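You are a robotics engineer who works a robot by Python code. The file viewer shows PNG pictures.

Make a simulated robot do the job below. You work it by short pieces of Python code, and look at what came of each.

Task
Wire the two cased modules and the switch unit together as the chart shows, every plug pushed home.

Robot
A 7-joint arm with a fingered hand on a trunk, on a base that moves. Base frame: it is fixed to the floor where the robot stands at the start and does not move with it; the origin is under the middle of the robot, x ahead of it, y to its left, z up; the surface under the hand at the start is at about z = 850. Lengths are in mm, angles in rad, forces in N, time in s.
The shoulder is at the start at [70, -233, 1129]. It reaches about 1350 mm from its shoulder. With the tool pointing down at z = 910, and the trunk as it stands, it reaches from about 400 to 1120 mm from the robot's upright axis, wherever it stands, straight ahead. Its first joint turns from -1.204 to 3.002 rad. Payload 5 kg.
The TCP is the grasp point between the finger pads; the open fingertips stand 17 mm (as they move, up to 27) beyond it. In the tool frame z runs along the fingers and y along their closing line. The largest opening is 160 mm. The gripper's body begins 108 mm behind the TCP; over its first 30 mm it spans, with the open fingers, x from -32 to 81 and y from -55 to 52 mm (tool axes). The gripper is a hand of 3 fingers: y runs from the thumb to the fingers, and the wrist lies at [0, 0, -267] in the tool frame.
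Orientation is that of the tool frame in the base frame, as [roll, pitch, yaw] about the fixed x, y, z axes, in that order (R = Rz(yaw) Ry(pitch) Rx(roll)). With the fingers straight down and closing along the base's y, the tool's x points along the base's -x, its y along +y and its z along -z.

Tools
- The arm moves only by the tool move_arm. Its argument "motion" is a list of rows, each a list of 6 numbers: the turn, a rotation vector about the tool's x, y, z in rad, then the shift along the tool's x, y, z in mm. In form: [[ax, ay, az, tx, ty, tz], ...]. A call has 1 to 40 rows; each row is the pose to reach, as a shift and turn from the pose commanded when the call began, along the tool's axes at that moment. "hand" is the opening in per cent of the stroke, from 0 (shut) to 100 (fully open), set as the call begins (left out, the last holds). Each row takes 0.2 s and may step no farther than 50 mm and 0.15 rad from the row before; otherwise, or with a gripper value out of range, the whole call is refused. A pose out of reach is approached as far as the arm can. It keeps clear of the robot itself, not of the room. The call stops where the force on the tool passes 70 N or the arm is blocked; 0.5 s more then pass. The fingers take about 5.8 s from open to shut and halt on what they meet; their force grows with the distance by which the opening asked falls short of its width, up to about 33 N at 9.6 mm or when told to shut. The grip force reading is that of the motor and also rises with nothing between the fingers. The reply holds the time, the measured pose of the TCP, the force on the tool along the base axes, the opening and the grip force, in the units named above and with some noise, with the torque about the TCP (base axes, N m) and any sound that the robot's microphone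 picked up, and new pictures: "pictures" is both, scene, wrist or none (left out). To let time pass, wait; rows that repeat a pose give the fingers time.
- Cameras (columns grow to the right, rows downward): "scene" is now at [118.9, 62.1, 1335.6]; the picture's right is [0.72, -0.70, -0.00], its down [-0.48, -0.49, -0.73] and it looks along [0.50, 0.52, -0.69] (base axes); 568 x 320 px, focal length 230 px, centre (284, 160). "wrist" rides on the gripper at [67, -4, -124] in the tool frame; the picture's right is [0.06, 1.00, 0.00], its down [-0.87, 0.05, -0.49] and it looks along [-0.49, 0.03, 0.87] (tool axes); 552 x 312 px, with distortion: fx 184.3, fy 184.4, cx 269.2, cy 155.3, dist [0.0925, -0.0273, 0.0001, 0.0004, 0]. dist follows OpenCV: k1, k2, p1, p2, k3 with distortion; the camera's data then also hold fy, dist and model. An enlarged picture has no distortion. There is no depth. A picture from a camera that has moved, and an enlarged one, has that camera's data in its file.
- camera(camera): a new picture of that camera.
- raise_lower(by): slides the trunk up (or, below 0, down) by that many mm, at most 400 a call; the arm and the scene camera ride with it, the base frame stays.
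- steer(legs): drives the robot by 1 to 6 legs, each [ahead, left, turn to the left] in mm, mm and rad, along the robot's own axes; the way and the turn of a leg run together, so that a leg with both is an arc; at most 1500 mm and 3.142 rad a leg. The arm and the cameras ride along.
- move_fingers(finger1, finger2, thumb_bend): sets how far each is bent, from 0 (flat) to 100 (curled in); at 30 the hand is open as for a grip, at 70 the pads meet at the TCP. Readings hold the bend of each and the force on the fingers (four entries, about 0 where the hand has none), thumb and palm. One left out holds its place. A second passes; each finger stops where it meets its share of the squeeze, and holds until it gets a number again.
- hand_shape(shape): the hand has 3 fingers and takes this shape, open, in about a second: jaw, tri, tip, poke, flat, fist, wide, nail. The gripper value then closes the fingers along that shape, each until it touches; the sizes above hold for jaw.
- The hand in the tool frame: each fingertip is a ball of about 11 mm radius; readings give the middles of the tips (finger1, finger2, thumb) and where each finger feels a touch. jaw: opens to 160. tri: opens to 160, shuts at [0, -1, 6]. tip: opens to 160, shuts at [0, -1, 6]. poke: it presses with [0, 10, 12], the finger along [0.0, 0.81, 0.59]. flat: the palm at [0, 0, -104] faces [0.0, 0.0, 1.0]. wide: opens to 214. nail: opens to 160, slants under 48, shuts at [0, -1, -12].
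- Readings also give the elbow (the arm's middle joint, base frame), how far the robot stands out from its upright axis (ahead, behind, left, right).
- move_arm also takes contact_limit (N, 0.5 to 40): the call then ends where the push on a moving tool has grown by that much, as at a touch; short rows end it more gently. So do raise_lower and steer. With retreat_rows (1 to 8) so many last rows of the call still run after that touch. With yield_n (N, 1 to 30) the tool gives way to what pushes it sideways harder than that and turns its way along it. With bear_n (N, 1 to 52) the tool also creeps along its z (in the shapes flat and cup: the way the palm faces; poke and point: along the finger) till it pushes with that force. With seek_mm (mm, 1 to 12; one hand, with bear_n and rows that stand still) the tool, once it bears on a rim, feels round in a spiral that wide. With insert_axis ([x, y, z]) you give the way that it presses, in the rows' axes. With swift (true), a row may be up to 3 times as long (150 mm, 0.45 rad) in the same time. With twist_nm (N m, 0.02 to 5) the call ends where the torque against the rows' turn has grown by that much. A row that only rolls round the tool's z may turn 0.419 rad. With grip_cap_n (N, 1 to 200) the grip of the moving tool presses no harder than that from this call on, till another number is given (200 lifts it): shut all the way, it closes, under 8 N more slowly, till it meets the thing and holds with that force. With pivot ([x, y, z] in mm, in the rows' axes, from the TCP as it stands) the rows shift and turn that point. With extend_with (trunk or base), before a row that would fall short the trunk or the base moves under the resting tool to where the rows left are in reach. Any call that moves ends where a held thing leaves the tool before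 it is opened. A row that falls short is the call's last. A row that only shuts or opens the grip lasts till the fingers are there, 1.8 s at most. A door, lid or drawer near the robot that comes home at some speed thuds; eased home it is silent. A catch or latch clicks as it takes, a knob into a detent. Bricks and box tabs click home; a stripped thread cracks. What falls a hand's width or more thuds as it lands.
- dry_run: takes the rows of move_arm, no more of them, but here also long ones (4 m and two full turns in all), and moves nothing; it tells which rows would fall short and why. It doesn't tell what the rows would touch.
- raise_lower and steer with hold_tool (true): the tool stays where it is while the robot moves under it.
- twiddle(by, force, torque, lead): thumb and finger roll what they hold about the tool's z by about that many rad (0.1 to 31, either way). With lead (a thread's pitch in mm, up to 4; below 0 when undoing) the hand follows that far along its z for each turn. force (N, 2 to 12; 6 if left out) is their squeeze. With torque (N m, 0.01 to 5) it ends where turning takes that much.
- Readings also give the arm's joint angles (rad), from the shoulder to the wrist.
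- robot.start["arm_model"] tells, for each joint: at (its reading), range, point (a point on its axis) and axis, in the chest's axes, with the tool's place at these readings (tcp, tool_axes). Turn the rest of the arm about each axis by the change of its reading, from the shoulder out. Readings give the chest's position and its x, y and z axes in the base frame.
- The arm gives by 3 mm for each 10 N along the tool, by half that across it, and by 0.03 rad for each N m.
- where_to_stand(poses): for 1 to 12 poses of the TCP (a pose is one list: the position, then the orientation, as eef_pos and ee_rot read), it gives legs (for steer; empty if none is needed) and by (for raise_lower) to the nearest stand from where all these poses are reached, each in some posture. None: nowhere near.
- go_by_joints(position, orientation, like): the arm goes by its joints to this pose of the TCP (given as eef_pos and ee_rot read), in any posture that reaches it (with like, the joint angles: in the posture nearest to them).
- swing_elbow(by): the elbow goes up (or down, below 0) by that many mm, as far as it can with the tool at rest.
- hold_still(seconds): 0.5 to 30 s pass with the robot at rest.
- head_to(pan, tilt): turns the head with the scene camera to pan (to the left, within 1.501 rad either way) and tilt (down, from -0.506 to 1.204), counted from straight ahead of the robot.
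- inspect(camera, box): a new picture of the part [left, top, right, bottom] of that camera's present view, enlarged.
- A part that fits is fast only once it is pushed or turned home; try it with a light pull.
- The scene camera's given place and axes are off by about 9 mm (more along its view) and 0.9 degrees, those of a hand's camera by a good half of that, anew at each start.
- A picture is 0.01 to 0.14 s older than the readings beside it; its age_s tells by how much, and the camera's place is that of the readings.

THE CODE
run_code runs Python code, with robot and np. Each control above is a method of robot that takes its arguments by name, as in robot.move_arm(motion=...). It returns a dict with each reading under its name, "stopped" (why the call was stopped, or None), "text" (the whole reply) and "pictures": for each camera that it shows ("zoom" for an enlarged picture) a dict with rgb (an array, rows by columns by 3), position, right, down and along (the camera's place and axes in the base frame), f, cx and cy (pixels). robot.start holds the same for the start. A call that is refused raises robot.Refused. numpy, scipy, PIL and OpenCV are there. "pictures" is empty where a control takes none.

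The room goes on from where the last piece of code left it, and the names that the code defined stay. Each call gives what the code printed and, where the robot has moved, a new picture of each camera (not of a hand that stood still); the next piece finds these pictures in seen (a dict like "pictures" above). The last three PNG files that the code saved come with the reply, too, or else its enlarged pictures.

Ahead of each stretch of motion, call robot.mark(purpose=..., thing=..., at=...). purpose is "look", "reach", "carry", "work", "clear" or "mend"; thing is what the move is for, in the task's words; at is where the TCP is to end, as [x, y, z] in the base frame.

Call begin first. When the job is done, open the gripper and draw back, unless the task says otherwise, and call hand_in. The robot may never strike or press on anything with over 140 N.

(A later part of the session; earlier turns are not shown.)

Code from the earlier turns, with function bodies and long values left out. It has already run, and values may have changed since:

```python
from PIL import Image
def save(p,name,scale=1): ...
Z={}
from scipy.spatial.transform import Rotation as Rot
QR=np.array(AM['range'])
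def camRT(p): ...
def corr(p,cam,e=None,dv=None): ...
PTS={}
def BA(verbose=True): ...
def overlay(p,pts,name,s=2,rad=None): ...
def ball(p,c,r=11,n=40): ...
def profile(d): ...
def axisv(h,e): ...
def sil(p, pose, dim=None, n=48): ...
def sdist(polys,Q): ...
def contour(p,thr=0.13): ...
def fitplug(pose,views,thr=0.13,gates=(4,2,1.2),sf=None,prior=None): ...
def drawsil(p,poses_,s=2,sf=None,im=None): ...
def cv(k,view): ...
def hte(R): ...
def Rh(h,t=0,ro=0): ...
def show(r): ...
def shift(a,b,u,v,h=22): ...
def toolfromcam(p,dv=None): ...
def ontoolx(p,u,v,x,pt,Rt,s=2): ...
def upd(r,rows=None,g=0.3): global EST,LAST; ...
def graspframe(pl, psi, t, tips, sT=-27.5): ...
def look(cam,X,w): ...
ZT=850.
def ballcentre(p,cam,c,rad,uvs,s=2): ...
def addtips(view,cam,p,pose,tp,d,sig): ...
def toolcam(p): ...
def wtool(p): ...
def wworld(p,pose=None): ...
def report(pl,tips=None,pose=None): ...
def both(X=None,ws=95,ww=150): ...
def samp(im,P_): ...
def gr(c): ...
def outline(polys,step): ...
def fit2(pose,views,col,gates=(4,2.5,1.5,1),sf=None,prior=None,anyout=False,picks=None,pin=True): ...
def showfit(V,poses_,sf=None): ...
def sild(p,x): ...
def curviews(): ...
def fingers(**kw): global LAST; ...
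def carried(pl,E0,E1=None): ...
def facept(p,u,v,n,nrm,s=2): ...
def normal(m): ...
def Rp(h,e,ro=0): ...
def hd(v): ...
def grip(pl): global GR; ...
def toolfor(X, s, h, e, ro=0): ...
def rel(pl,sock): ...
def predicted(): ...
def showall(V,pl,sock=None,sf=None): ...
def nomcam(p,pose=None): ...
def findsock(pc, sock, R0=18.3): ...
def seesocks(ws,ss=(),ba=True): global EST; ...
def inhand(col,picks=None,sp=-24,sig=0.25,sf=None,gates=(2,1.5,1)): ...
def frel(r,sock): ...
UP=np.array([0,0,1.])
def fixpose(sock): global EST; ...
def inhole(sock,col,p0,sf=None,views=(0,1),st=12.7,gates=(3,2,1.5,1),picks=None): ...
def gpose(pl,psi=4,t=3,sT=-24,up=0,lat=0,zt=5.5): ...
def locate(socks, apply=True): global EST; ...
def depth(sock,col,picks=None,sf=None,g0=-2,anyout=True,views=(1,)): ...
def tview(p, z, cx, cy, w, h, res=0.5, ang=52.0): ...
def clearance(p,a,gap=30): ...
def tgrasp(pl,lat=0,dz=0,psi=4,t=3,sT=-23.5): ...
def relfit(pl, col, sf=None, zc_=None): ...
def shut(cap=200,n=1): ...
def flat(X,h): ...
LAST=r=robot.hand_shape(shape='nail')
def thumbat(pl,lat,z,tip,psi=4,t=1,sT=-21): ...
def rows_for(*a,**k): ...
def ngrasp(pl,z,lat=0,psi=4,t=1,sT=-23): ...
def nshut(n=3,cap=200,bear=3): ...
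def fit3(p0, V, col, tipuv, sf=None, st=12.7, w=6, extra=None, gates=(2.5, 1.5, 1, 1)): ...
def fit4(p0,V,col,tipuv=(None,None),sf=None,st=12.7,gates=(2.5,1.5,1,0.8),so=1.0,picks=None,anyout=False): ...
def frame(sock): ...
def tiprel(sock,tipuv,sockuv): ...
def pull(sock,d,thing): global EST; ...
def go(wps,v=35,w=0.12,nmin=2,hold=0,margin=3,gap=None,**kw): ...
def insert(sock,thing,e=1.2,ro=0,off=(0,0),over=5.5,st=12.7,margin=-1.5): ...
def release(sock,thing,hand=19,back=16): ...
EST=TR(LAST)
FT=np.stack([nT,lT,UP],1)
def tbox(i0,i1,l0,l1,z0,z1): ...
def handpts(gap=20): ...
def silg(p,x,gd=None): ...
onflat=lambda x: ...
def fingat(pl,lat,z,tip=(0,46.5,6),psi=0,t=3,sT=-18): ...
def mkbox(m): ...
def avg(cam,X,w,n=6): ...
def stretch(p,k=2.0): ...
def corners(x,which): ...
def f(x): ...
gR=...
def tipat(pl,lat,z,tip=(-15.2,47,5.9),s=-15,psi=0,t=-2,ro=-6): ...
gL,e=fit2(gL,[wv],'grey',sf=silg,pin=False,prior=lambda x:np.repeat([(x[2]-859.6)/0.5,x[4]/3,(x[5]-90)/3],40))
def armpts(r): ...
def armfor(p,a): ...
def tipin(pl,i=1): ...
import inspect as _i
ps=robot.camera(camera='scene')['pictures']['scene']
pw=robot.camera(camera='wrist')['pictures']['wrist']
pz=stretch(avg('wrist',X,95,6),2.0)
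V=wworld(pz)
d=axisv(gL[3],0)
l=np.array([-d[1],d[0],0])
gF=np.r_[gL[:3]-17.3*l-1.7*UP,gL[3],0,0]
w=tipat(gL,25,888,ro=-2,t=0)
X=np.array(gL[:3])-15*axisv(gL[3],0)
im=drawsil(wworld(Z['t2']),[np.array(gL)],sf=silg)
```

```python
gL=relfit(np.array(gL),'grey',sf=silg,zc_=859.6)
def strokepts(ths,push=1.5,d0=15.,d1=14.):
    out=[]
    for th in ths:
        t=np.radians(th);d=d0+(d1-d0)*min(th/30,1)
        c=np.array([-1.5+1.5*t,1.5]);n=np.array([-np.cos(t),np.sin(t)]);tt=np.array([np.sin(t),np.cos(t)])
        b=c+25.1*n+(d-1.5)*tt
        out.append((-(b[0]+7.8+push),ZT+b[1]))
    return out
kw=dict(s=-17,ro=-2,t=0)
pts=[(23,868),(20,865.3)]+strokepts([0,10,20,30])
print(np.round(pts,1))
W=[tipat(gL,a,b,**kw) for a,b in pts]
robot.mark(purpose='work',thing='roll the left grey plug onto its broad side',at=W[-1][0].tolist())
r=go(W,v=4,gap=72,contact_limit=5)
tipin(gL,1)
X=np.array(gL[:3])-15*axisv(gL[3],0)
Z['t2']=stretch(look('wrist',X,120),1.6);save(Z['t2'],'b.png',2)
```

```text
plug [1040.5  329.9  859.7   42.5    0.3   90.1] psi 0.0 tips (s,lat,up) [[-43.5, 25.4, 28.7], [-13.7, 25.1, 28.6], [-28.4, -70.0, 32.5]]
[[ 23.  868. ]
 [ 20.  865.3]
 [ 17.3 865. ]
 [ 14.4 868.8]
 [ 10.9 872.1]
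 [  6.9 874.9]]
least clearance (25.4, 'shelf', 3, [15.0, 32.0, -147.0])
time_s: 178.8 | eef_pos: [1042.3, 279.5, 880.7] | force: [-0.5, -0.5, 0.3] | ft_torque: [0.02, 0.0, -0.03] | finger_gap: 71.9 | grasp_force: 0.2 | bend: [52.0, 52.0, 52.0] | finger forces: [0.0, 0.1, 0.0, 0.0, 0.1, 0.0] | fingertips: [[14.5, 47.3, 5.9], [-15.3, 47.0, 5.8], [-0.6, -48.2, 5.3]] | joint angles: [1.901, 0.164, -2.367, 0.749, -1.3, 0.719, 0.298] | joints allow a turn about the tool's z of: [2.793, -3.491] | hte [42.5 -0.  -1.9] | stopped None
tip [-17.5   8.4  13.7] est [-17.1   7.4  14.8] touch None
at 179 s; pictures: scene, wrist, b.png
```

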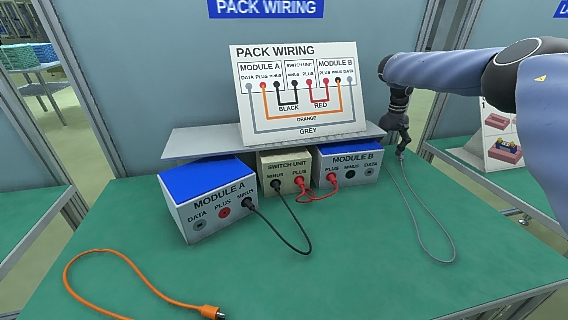

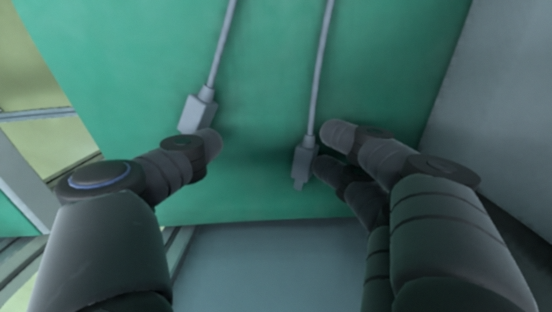

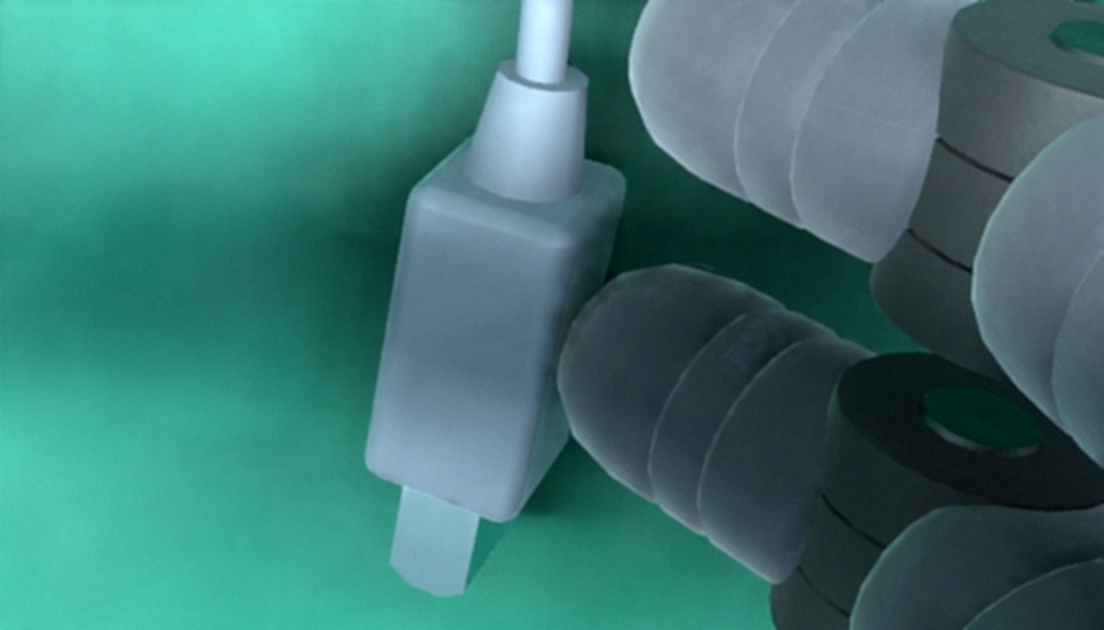

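```python
pts=strokepts([40,50,60,68]);print(np.round(pts,1))
W=[tipat(gL,a,b,**kw) for a,b in pts]
robot.mark(purpose='work',thing='roll the left grey plug onto its broad side',at=W[-1][0].tolist())
r=go(W,v=4,gap=72,contact_limit=5)
tipin(gL,1)
d=axisv(gL[3],0);l=np.array([-d[1],d[0],0])
X=np.array(gL[:3])-15*d-16*l
Z['t2']=stretch(look('wrist',X,120),1.6);save(Z['t2'],'b.png',2)
```

```text
[[  2.3 877.2]
 [ -2.6 878.8]
 [ -7.6 879.5]
 [-11.8 879.5]]
least clearance (36.8, 'wall', 0, [-50.0, 10.0, -190.0])
time_s: 180.9 | eef_pos: [1056.4, 264.6, 886.6] | force: [-0.9, 1.1, 0.6] | ft_torque: [-0.04, 0.03, 0.0] | finger_gap: 71.9 | grasp_force: 0.3 | bend: [52.0, 52.0, 52.0] | finger forces: [0.0, 0.0, 0.0, 0.0, 0.0, 0.0] | fingertips: [[14.5, 47.3, 5.9], [-15.3, 47.0, 5.8], [-0.6, -48.2, 5.3]] | joint angles: [1.895, 0.157, -2.402, 0.7, -1.309, 0.756, 0.255] | joints allow a turn about the tool's z of: [2.793, -3.316] | hte [42.5 -0.1 -1.9] | stopped None
tip [-17.1 -12.1  19.6] est [-17.  -11.9  19.8] touch None
at 181 s; pictures: scene, wrist, b.png
```

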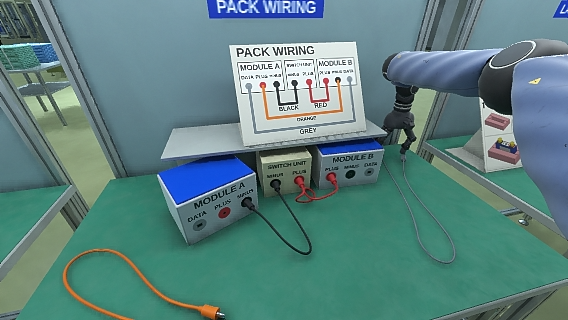

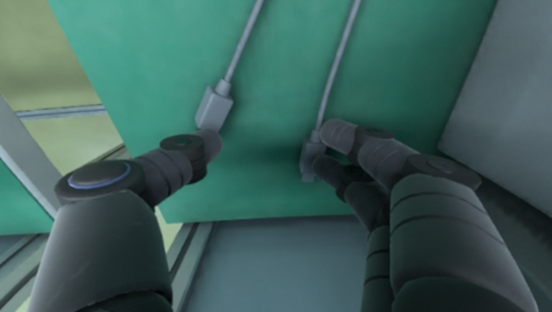

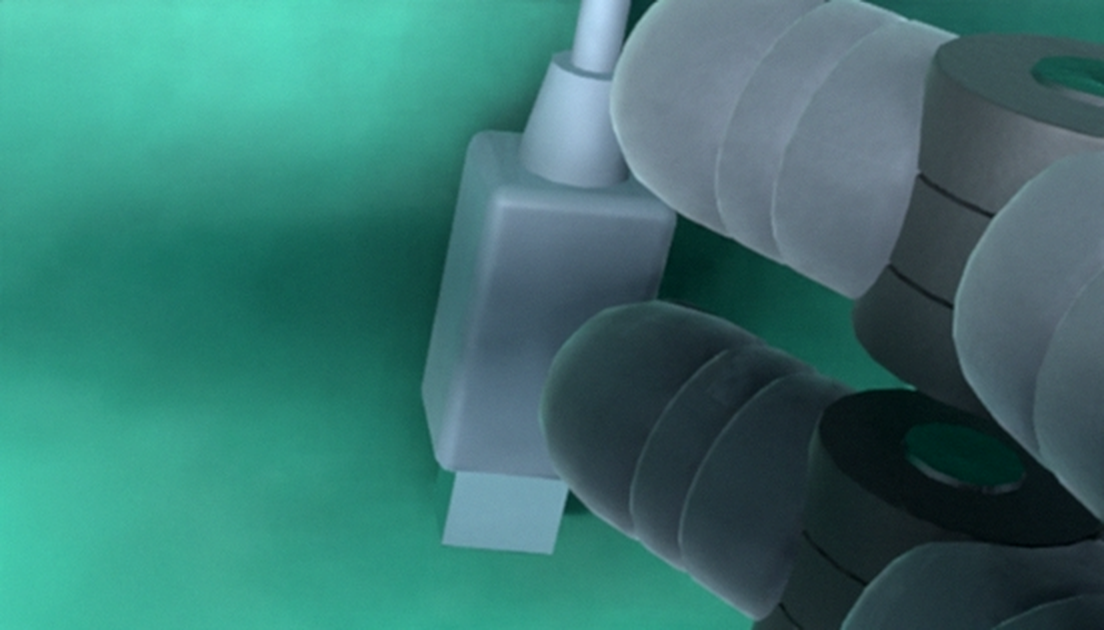

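```python
Z['t2']=look('wrist',X,120)
g0=np.r_[gL[:3]-18.5*l-1.8*UP,gL[3],0,0]
gL=relfit(g0,'grey',sf=silg,zc_=857.8)
im=drawsil(wworld(Z['t2']),[gL],sf=silg);Image.fromarray(im).save('a.png')
w=ngrasp(gL,884,t=4,lat=2,sT=-23);w1=ngrasp(gL,850.5,t=4,lat=2,sT=-23)
for x in(w,w1):print(x,armfor(*x)[0][4]@FT,armfor(*x)[1],clearance(*x,gap=30))
print(robot.dry_run(motion=rows_for([w,w1],v=20,start=EST))['text'])
```

```text
plug [1053.8  316.2  857.8   42.2    0.     7. ] psi 0.3 tips (s,lat,up) [[-47.4, 7.2, 21.6], [-17.6, 7.1, 21.6], [-31.7, -88.1, 25.4]]
(array([1034.8,  302.4,  884. ]), array([46.2,  4. , -0.3])) [ 833.  -578.6 1224.3] [ 1.9  0.2 -2.3  0.9 -1.2  0.6  0.3] {'B': (np.float64(24.5), [15.0, 66.0, -62.0]), 'shelf': (np.float64(25.1), [15.0, 32.0, -147.0]), 'wall': (np.float64(34.9), [-50.0, 10.0, -150.0])}
(array([1034.8,  302.4,  850.5]), array([46.2,  4. , -0.3])) [ 832.4 -581.4 1192.7] [ 1.9  0.2 -2.3  0.9 -1.2  0.6  0.4] {'B': (np.float64(24.5), [15.0, 66.0, -62.0]), 'shelf': (np.float64(28.5), [15.0, 32.0, -147.0]), 'wall': (np.float64(34.9), [-50.0, 10.0, -150.0])}
every row is in reach
fingertips at the last pose, as now bent (base frame): [[991.0, 324.0, 843.0], [1012.0, 346.0, 845.0], [1070.0, 269.0, 846.0]]
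at 181 s; pictures: scene, wrist, a.png
```

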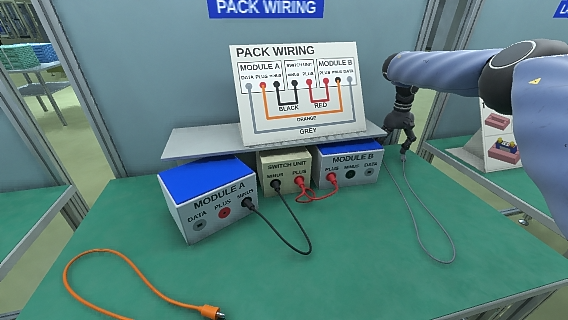

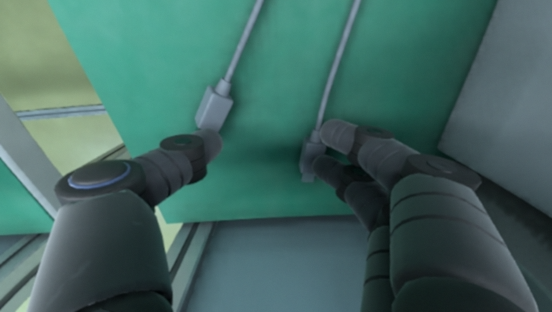

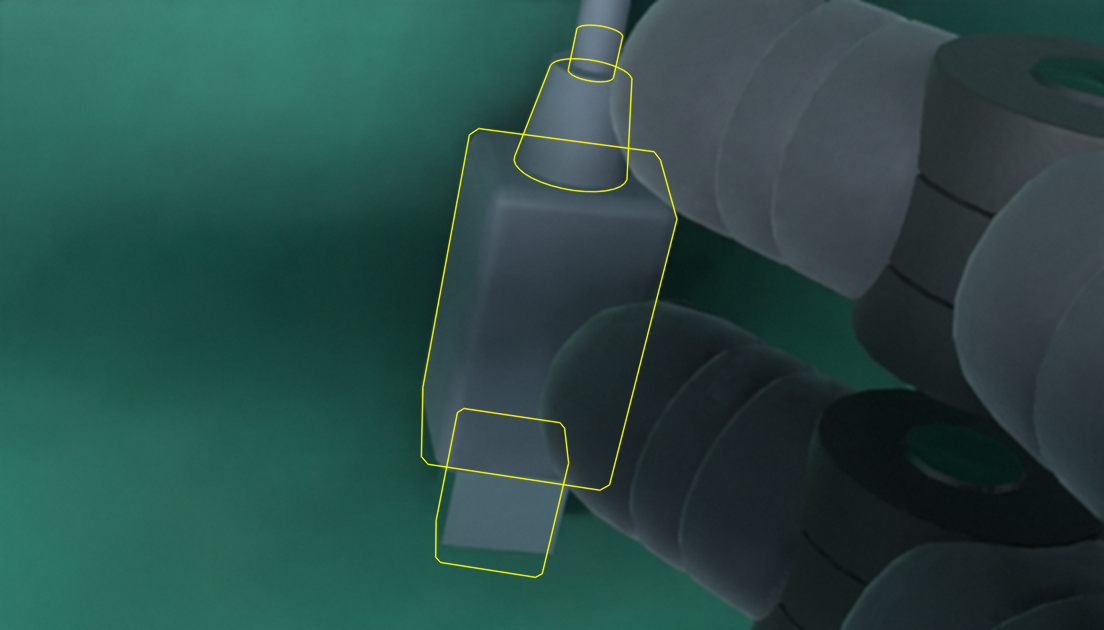

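```python
gL[3]=43.;gL[5]=0
w=ngrasp(gL,884,t=4,lat=2,sT=-23.5)
mid=((EST[0]*0.6+w[0]*0.4)*[1,1,0]+[0,0,891],(hte(EST[1])*0.6+w[1]*0.4))
robot.mark(purpose='reach',thing='left grey plug',at=w1[0].tolist())
r=go([mid,w],v=8,gap=48,hand=19)
X=np.array(gL[:3])-15*axisv(gL[3],0)
Z['t2']=stretch(avg('wrist',X,130,3),1.5)
q=relfit(gL,'grey',sf=silg,zc_=857.8)
im=drawsil(wworld(Z['t2']),[q],sf=silg);Image.fromarray(im).save('a.png')
save(robot.camera(camera='wrist')['pictures']['wrist'],'b.png',2)
```

```text
least clearance (20.5, 'B', 8, [15.0, 70.0, -62.0])
time_s: 183.7 | eef_pos: [1034.7, 300.4, 884.4] | force: [0.1, -0.3, 0.0] | ft_torque: [-0.02, -0.01, 0.02] | finger_gap: 29.0 | grasp_force: 0.1 | bend: [67.0, 68.0, 53.0] | finger forces: [0.0, 0.1, 0.0, 0.1, 0.1, 0.0] | fingertips: [[14.9, 26.1, -12.2], [-15.1, 25.1, -12.1], [-0.6, -26.7, -13.4]] | joint angles: [1.92, 0.222, -2.274, 0.86, -1.227, 0.627, 0.321] | joints allow a turn about the tool's z of: [2.793, -3.491] | hte [46.9  4.1 -0.3] | stopped None
plug [1053.6  316.5  857.8   42.2    0.2    0.8] psi 4.8 tips (s,lat,up) [[-42.0, 26.3, 37.5], [-12.0, 27.8, 39.4], [-22.2, -25.0, 39.9]]
at 184 s; pictures: scene, wrist, a.png, b.png
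```

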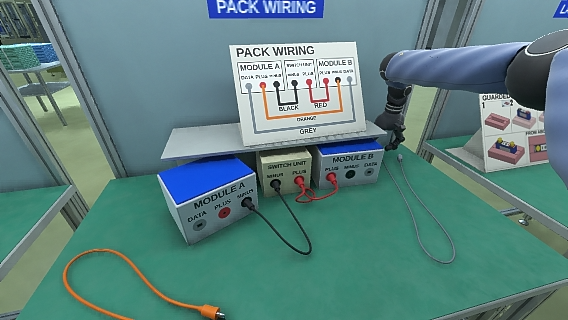

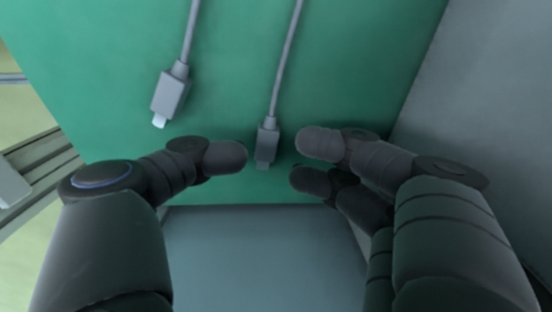

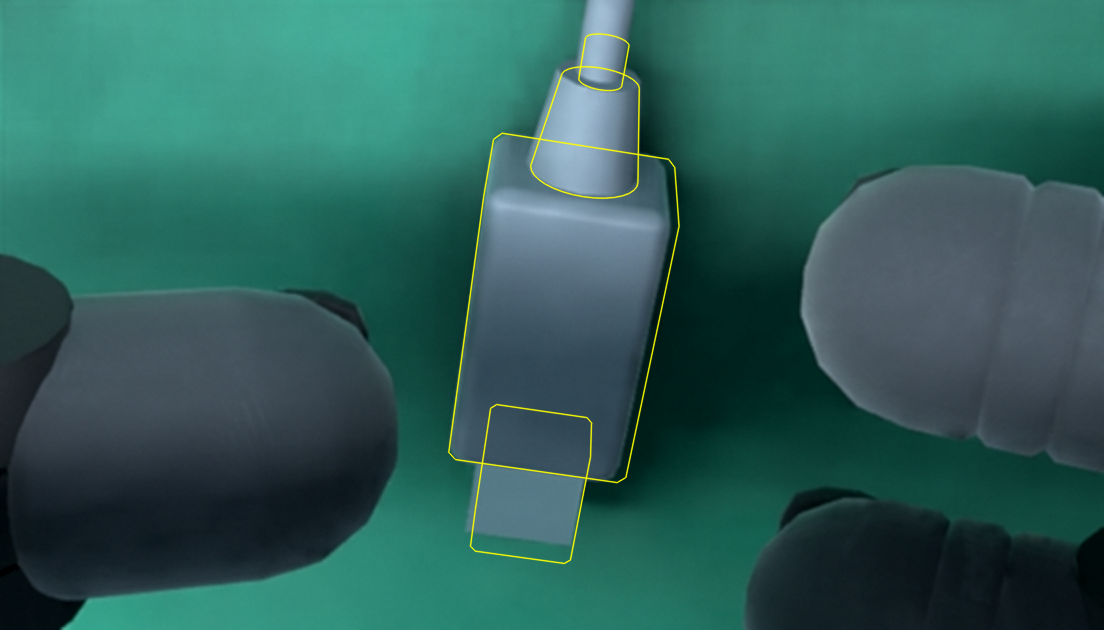

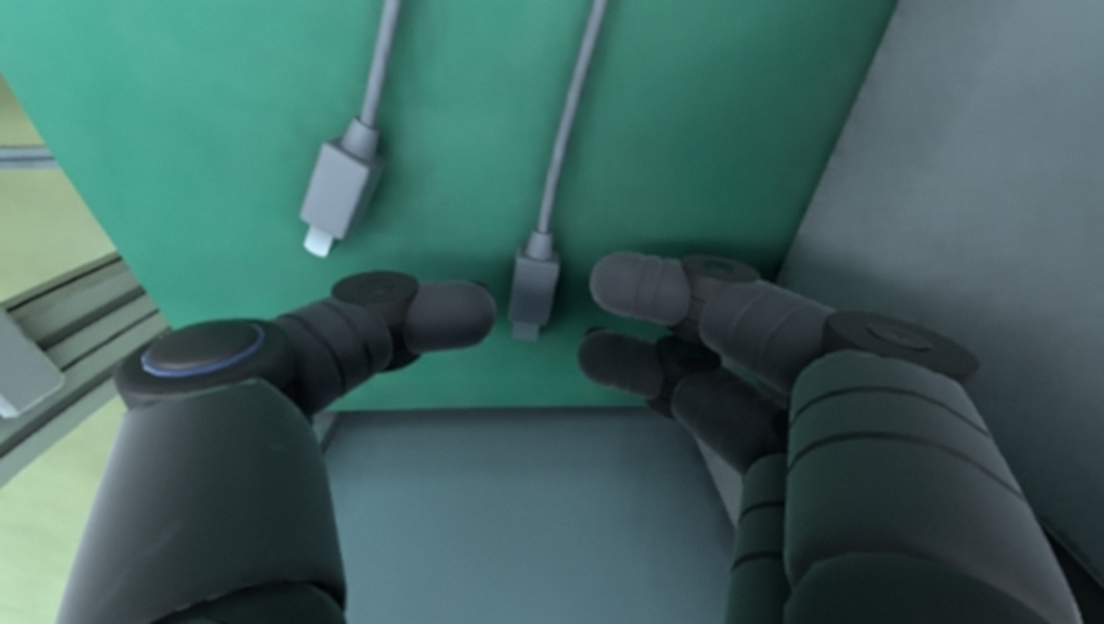

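```python
gL=q.copy();gL[3]=42.5;gL[4]=0;gL[5]=0
w=ngrasp(gL,850.5,t=5,lat=0.5,sT=-23.5)
r=go([w],v=6,contact_limit=5)
r=nshut(n=1,bear=4)
Z['t2']=stretch(avg('wrist',EST[0]+EST[1]@[-8,0,-10],170,3),1.5)
q=relfit(gL,'grey',sf=silg,zc_=859)
im=drawsil(wworld(Z['t2']),[q],sf=silg);Image.fromarray(im).save('a.png');save(Z['t2'],'b.png',2)
```

```text
least clearance (25.6, 'B', 0, [15.0, 66.0, -62.0])
time_s: 185.8 | eef_pos: [1035.9, 302.0, 851.3] | force: [0.1, -0.9, 1.4] | ft_torque: [-0.02, 0.03, -0.03] | finger_gap: 29.1 | grasp_force: 0.0 | bend: [68.0, 68.0, 53.0] | finger forces: [1.0, 0.0, 0.0, 0.0, 0.0, 0.0] | fingertips: [[14.9, 26.1, -12.2], [-15.1, 25.1, -12.1], [-0.6, -26.7, -13.4]] | touch: [[21.1, 18.8, -2.3], -, -] | joint angles: [1.895, 0.243, -2.274, 0.902, -1.168, 0.588, 0.375] | joints allow a turn about the tool's z of: [2.793, -3.491] | hte [46.6  4.8 -0.3] | stopped None
time_s: 187.5 | eef_pos: [1036.2, 302.0, 849.2] | force: [-0.1, -1.0, 3.7] | ft_torque: [0.03, -0.07, -0.04] | finger_gap: 10.9 | grasp_force: 33.0 | bend: [74.0, 73.0, 58.0] | finger forces: [11.0, 16.3, 0.0, 0.0, 28.8, 0.0] | fingertips: [[15.3, 13.7, -12.5], [-15.5, 14.5, -12.3], [0.3, -18.2, -14.2]] | touch: [[15.4, 5.3, -11.9], [-12.5, 8.1, -8.4], [-2.8, -9.5, -9.5]] | joint angles: [1.892, 0.244, -2.272, 0.902, -1.164, 0.583, 0.377] | joints allow a turn about the tool's z of: [2.793, -3.491] | hte [46.3  5.  -0.4] | stopped None
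plug [1052.5  317.7  859.    43.4    0.     9.7] psi 3.0 tips (s,lat,up) [[-39.7, 12.7, 1.3], [-9.1, 15.1, 3.7], [-23.3, -18.4, 4.5]]
at 188 s; pictures: scene, wrist, a.png, b.png
```

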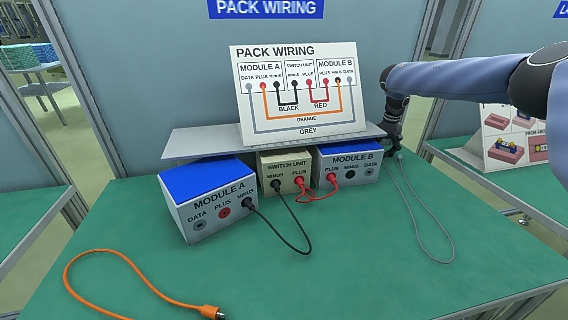

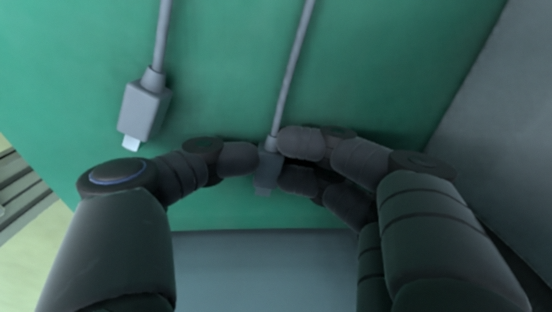

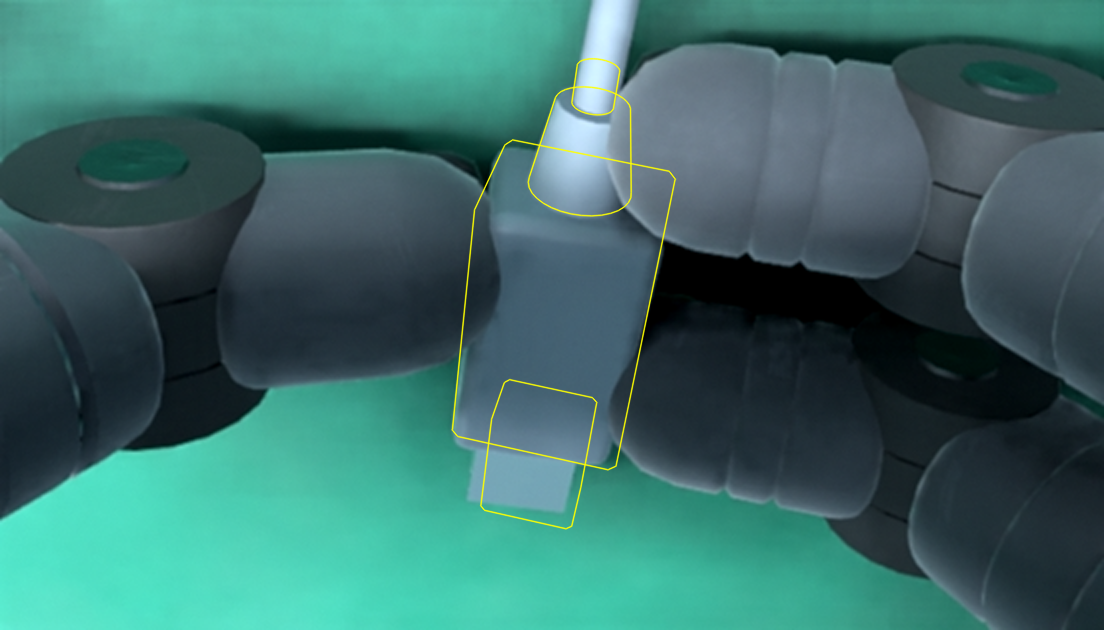

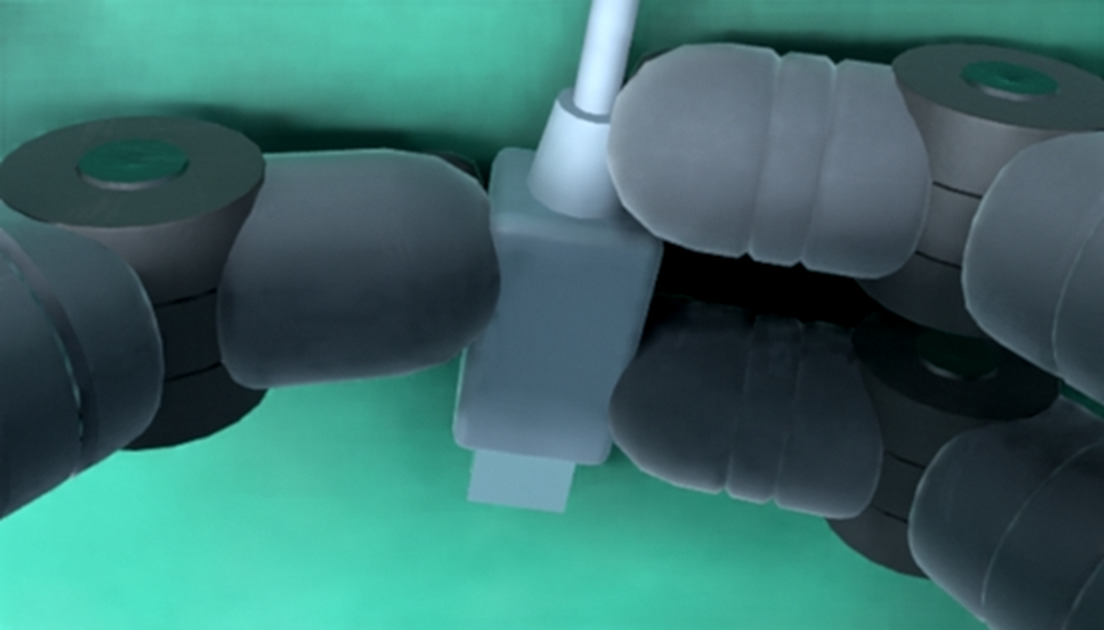

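```python
gq=np.r_[q[:2],858.2,42.,0,0];grip(gq);P0=Z['t2']
ft=lambda i,l_,z:FT@np.array([i,l_,z])
print(EST[0]@FT)
end=toolfor(PTS['AD']-32*normal('A'),14.5,hd(normal('A')),1.0)
robot.mark(purpose='carry',thing='grey plug to DATA of module A',at=end[0].tolist())
c=EST[0]@FT;a=hte(EST[1])
r=go([(ft(c[0]-3,c[1],864),a),(ft(c[0]-22,c[1],888),a+[4,0,0])],v=9)
Z['t2']=stretch(avg('wrist',EST[0]+EST[1]@[-8,0,-10],170,3),1.5)
save(Z['t2'],'b.png',2)
V=wworld(Z['t2'])
im=overlay(V,np.array(LAST['fingertips'])@EST[1].T+EST[0],None);im=drawsil(V,[predicted()],sf=silg,im=im);Image.fromarray(im).save('a.png')
```

```text
[ 869.3 -639.7  849.2]
least clearance (26.1, 'shelf', 3, [15.0, 32.0, -147.0])
time_s: 189.5 | eef_pos: [1021.4, 284.3, 885.8] | force: [0.2, 0.4, 0.0] | ft_torque: [0.0, -0.03, 0.01] | finger_gap: 9.8 | grasp_force: 32.6 | bend: [74.0, 73.0, 58.0] | finger forces: [11.7, 16.1, 0.0, 0.0, 28.2, 0.1] | fingertips: [[15.3, 13.7, -12.5], [-15.0, 16.0, -11.7], [0.3, -18.2, -14.2]] | touch: [[14.6, 6.2, -12.2], [-13.0, 8.6, -9.9], [-3.0, -9.9, -10.6]] | joint angles: [1.957, 0.293, -2.257, 1.0, -1.182, 0.576, 0.328] | joints allow a turn about the tool's z of: [2.793, -3.491] | hte [50.6  5.3 -0.3] | stopped None
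at 190 s; pictures: scene, wrist, b.png, a.png
```

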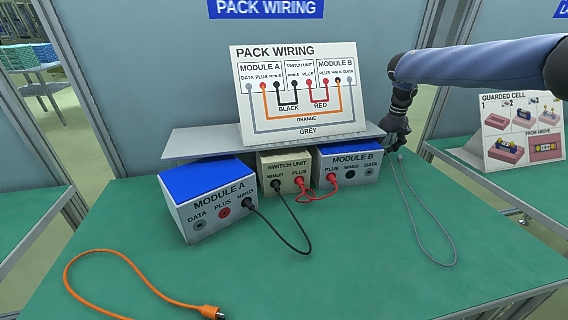

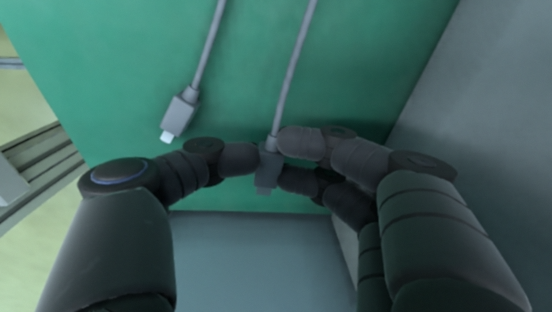

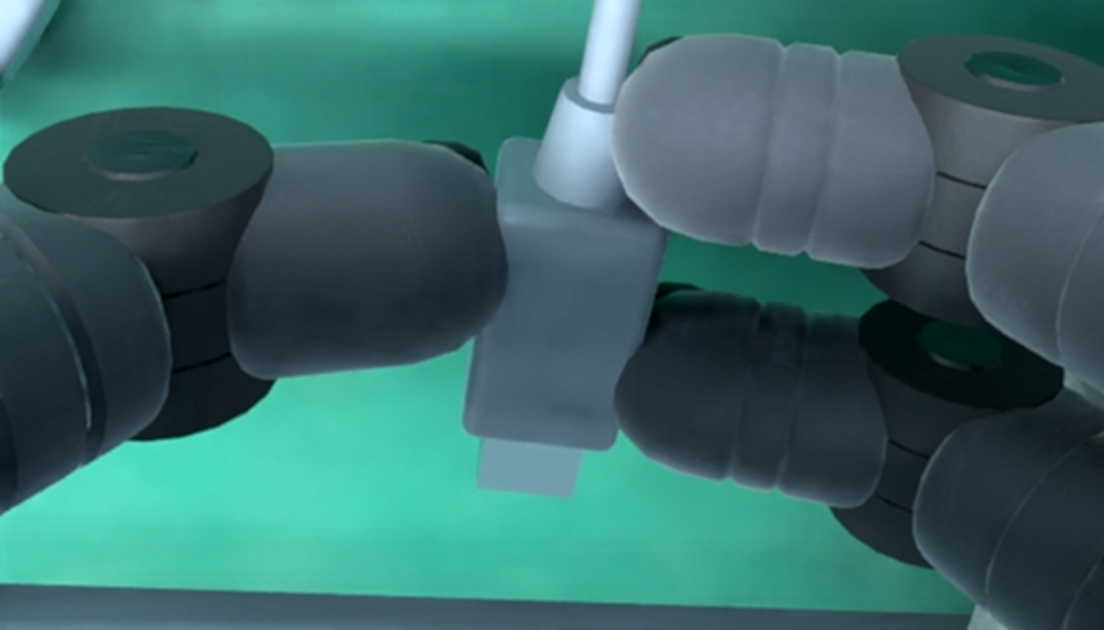

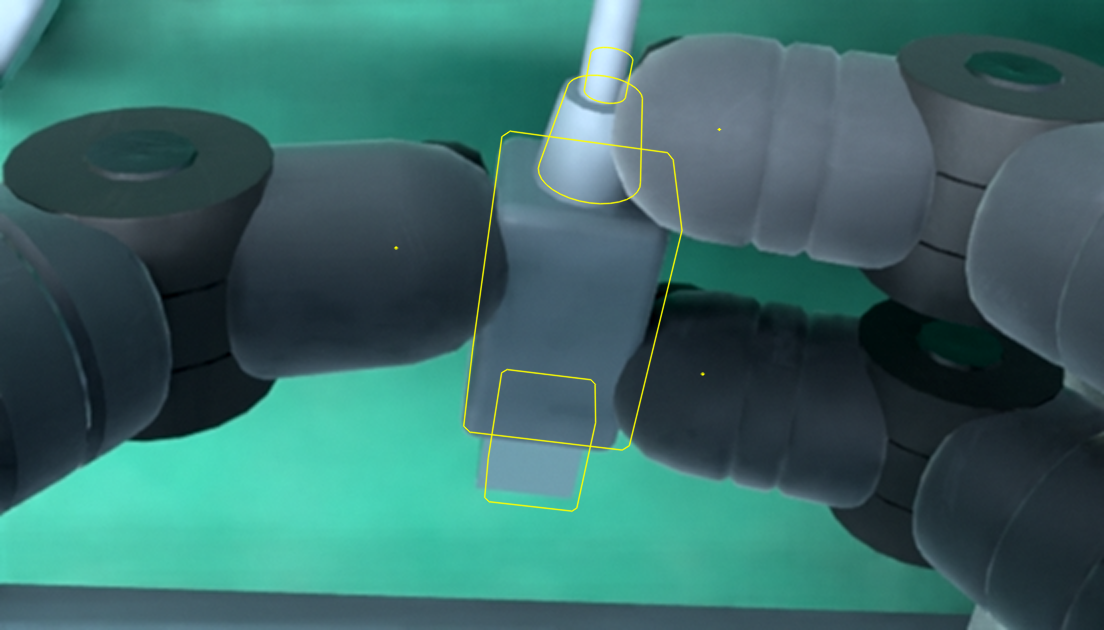

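```python
P1=Z['t2'];P1w=wworld(P1)
a=hte(EST[1]);print(end,end[0]@FT)
W=[(ft(760,-640,915),[64,6,0]),(ft(640,-590,950),[78,6,0]),(ft(560,-350,965),end[1]),(ft(510,-60,930),end[1]),end]
rows=rows_for(W,v=38,start=EST);print(len(rows));print(robot.dry_run(motion=rows)['text'])
for x in rows[::2]:
    p=EST[0]+EST[1]@x[3:];aa=hte(EST[1]@Rot.from_rotvec(x[:3]).as_matrix());A,qq=armfor(p,aa)
    print((p@FT).round(),'wrist',(A[4]@FT).round(),'elbow',(A[3]@FT).round(),np.round(qq,2).tolist(),{k:float(v[0]) for k,v in clearance(p,aa,15).items()})
print(QR)
```

```text
(array([296.4, 448.2, 895.7]), array([82.6,  6. , -0.5])) [536.1  36.7 895.7]
32
every row is in reach
fingertips at the last pose, as now bent (base frame): [[281.0, 432.0, 904.0], [282.0, 462.0, 906.0], [314.0, 443.0, 907.0]]
[ 833. -641.  892.] wrist [ 786. -590. 1235.] elbow [ 368. -594. 1313.] [1.98, 0.32, -2.26, 1.05, -1.18, 0.57, 0.31] {'B': 33.6, 'shelf': 30.8}
[ 799. -643.  903.] wrist [ 748. -600. 1247.] elbow [ 331. -623. 1331.] [2.03, 0.4, -2.25, 1.18, -1.16, 0.54, 0.25] {'B': 37.0, 'shelf': 32.6}
[ 758. -640.  916.] wrist [ 704. -603. 1261.] elbow [ 290. -648. 1350.] [2.08, 0.47, -2.25, 1.32, -1.15, 0.52, 0.2] {'B': 35.3, 'shelf': 22.7}
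[ 706. -628.  932.] wrist [ 652. -598. 1279.] elbow [ 242. -671. 1370.] [2.15, 0.56, -2.25, 1.48, -1.15, 0.49, 0.14] {'B': 29.6, 'shelf': 50.5}
[ 653. -603.  947.] wrist [ 598. -580. 1295.] elbow [ 196. -689. 1384.] [2.21, 0.63, -2.23, 1.64, -1.17, 0.47, 0.11] {}
[ 620. -557.  954.] wrist [ 562. -540. 1303.] elbow [ 175. -695. 1391.] [2.24, 0.66, -2.19, 1.78, -1.18, 0.44, 0.18] {}
[ 596. -494.  960.] wrist [ 535. -482. 1309.] elbow [ 175. -691. 1399.] [2.26, 0.66, -2.14, 1.91, -1.18, 0.42, 0.28] {}
[ 578. -424.  964.] wrist [ 514. -417. 1313.] elbow [ 191. -677. 1408.] [2.25, 0.62, -2.07, 2.01, -1.17, 0.41, 0.42] {}
[ 561. -353.  965.] wrist [ 495. -352. 1314.] elbow [ 216. -657. 1416.] [2.24, 0.56, -1.99, 2.1, -1.16, 0.4, 0.57] {}
[ 543. -285.  963.] wrist [ 476. -289. 1312.] elbow [ 247. -631. 1424.] [2.23, 0.49, -1.92, 2.16, -1.15, 0.38, 0.73] {}
[ 526. -218.  956.] wrist [ 459. -227. 1306.] elbow [ 285. -596. 1429.] [2.21, 0.4, -1.85, 2.21, -1.13, 0.37, 0.89] {}
[ 515. -154.  947.] wrist [ 449. -168. 1298.] elbow [ 325. -553. 1431.] [2.19, 0.3, -1.8, 2.23, -1.12, 0.35, 1.02] {}
[509. -97. 937.] wrist [ 445. -114. 1288.] elbow [ 361. -507. 1429.] [2.17, 0.19, -1.76, 2.22, -1.12, 0.33, 1.12] {}
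[511. -49. 927.] wrist [ 449.  -68. 1279.] elbow [ 391. -464. 1423.] [2.15, 0.1, -1.73, 2.18, -1.12, 0.31, 1.18] {}
[520.  -8. 914.] wrist [ 459.  -27. 1266.] elbow [ 416. -425. 1412.] [2.13, 0.02, -1.72, 2.13, -1.12, 0.29, 1.21] {}
[531.  24. 901.] wrist [ 472.    5. 1254.] elbow [ 435. -393. 1400.] [2.1, -0.04, -1.72, 2.08, -1.13, 0.28, 1.22] {'A': 56.4}
[[-1.2  3. ]
 [-0.4  2.6]
 [-2.6  2.6]
 [ 0.   2.5]
 [-1.5  1.5]
 [-2.   2. ]
 [-3.   3. ]]
at 190 s; pictures: scene, wrist
```

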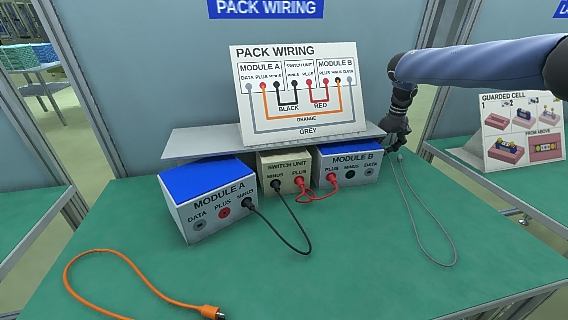

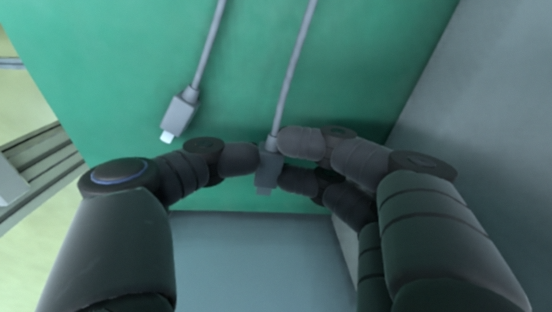

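```python
r=go(W,v=38)
X=EST[0]+EST[1]@[-36,0,-10]
both(X,95,190)
save(robot.camera(camera='scene')['pictures']['scene'],'c.png',2)
```

```text
least clearance (22.7, 'shelf', 4, [-15.0, 50.0, -82.0])
!! off by [-1.  -1.2 -4.1]
time_s: 197.1 | eef_pos: [295.4, 447.0, 891.6] | force: [-0.1, -0.6, 0.0] | ft_torque: [0.01, -0.04, 0.01] | finger_gap: 9.7 | grasp_force: 33.3 | bend: [74.0, 73.0, 58.0] | finger forces: [11.4, 16.2, 0.0, 0.0, 28.1, 0.1] | fingertips: [[15.3, 13.7, -12.5], [-15.0, 16.0, -11.7], [0.3, -18.2, -14.2]] | touch: [[14.3, 6.0, -12.3], [-12.9, 8.3, -9.9], [-3.5, -9.2, -10.0]] | joint angles: [2.119, -0.07, -1.761, 2.066, -1.073, 0.269, 1.225] | joints allow a turn about the tool's z of: [1.745, -4.363] | hte [82.7  5.9 -0.3] | stopped None
at 197 s; pictures: scene, wrist, a.png, b.png, c.png
```

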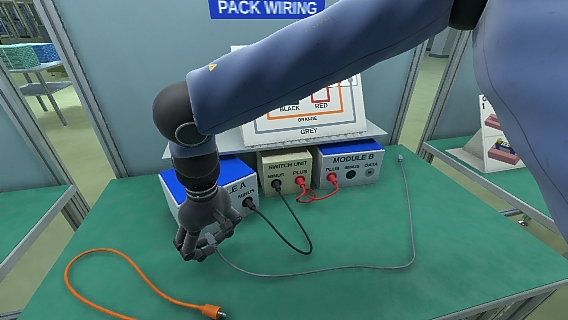

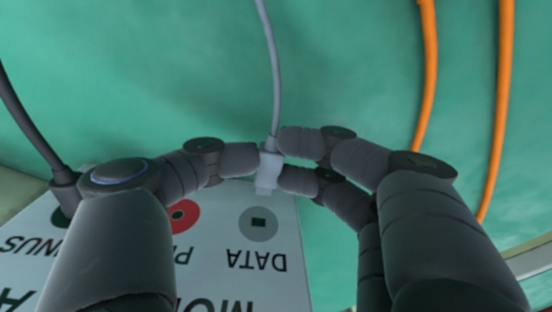

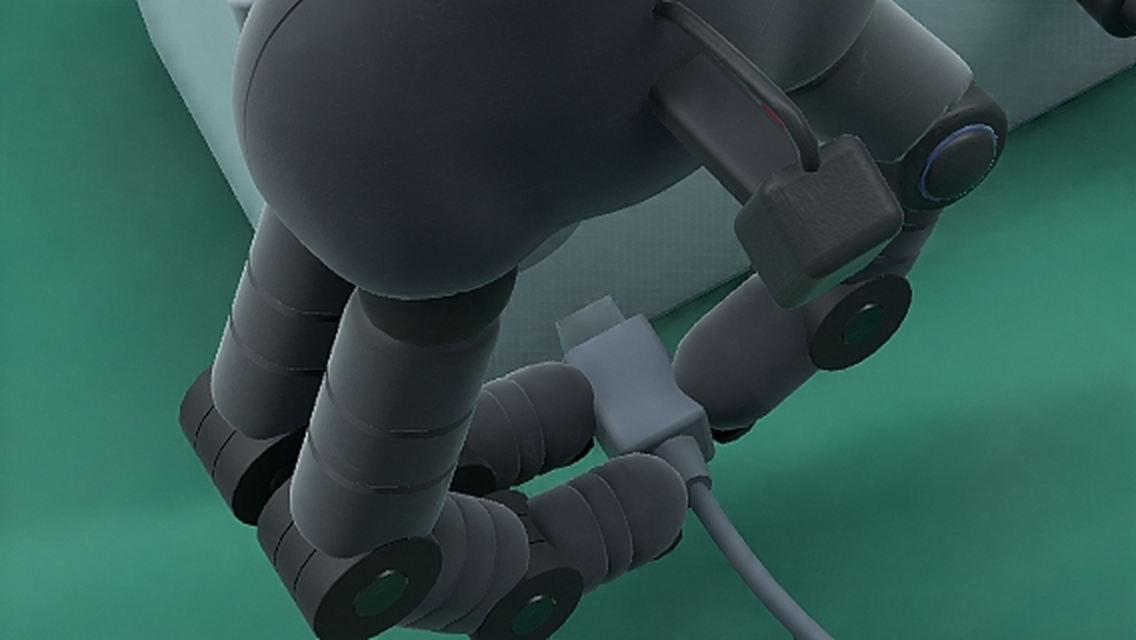

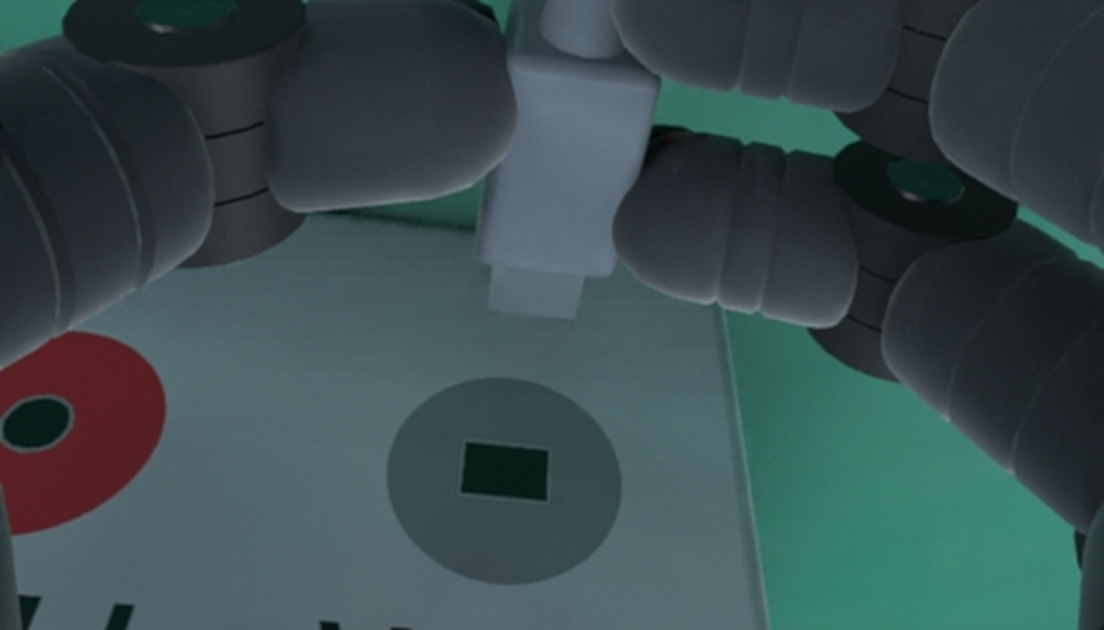

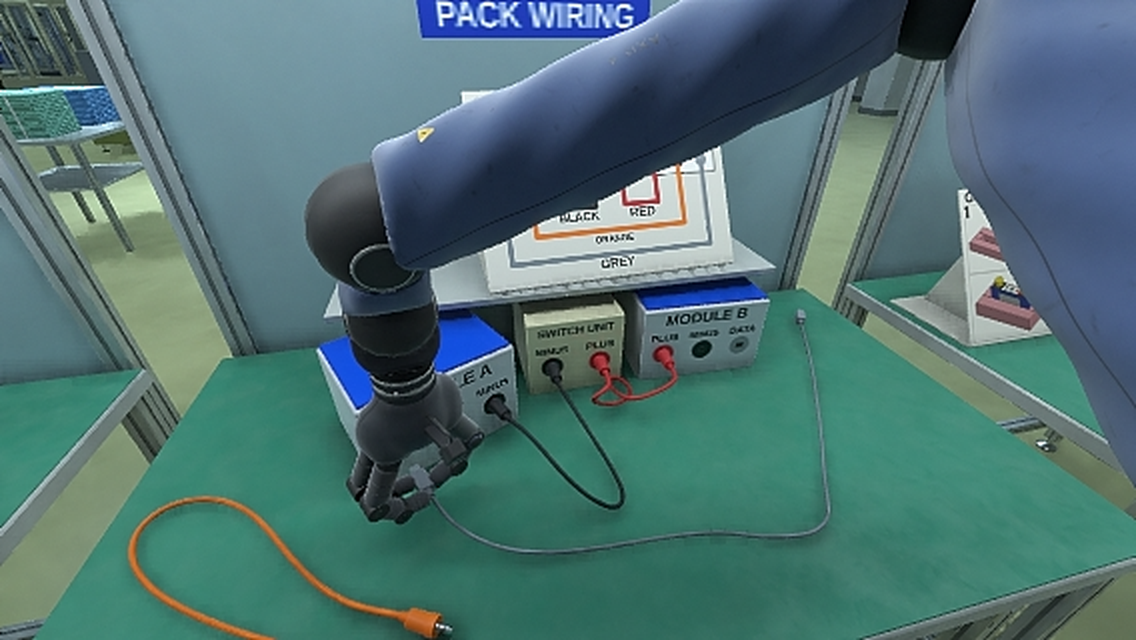

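```python
locate(['AD','A+'])
X=EST[0]+EST[1]@[-10,-1,-10]
Z['t1']=stretch(avg('scene',X,60,6),2.0);Z['t2']=stretch(avg('wrist',X,125,6),1.8)
save(Z['t1'],'a.png',2);save(Z['t2'],'b.png',2)
print(Z.keys());print({k:v for k,v in Z['t2'].items() if k!='rgb'})
rel(predicted(),'AD');print(predicted())
```

```text
AD [ 0.5 -1.4] 18.16 91
   A+ [ 0.3 -1.3] 17.93 54
tool minus reading [ 0.6  0.4  0.9  0.5 -0.1 -0.3] cost 0.7
dict_keys(['A', 'S', 'B', 'O', 'R', 'K', 'w1', 'w2', 'w3', 'h1', 'wg', 'sg', 'w4', 'w5', 'w6', 'A2', 'SB2', 'RK2', 'wt', 'h2', 'w7', 'w8', 'A3', 'SB3', 'h3', 't1', 't2', 'loop', 'wl', 'k1', 'A4', 'r1', 'sg2', 'g1', 'g2', 'g3', 'ch', 'ch2'])
{'position': array([ 288.9,  367.5, 1008.5]), 'right': array([-1. ,  0.1, -0. ]), 'down': array([0. , 0.8, 0.6]), 'along': array([ 0. ,  0.6, -0.8]), 'f': 822.5, 'cx': 287.8, 'cy': 91.4, 'age_s': 0.022}
tip centre (in,left,up) [-34.6   0.4  -3.3] collar [-47.3   0.3  -3.5] yaw 0.2 elev 0.9
[299.8 469.6 901.9  78.4   0.9   0.2]
at 197 s; pictures: a.png, b.png
```

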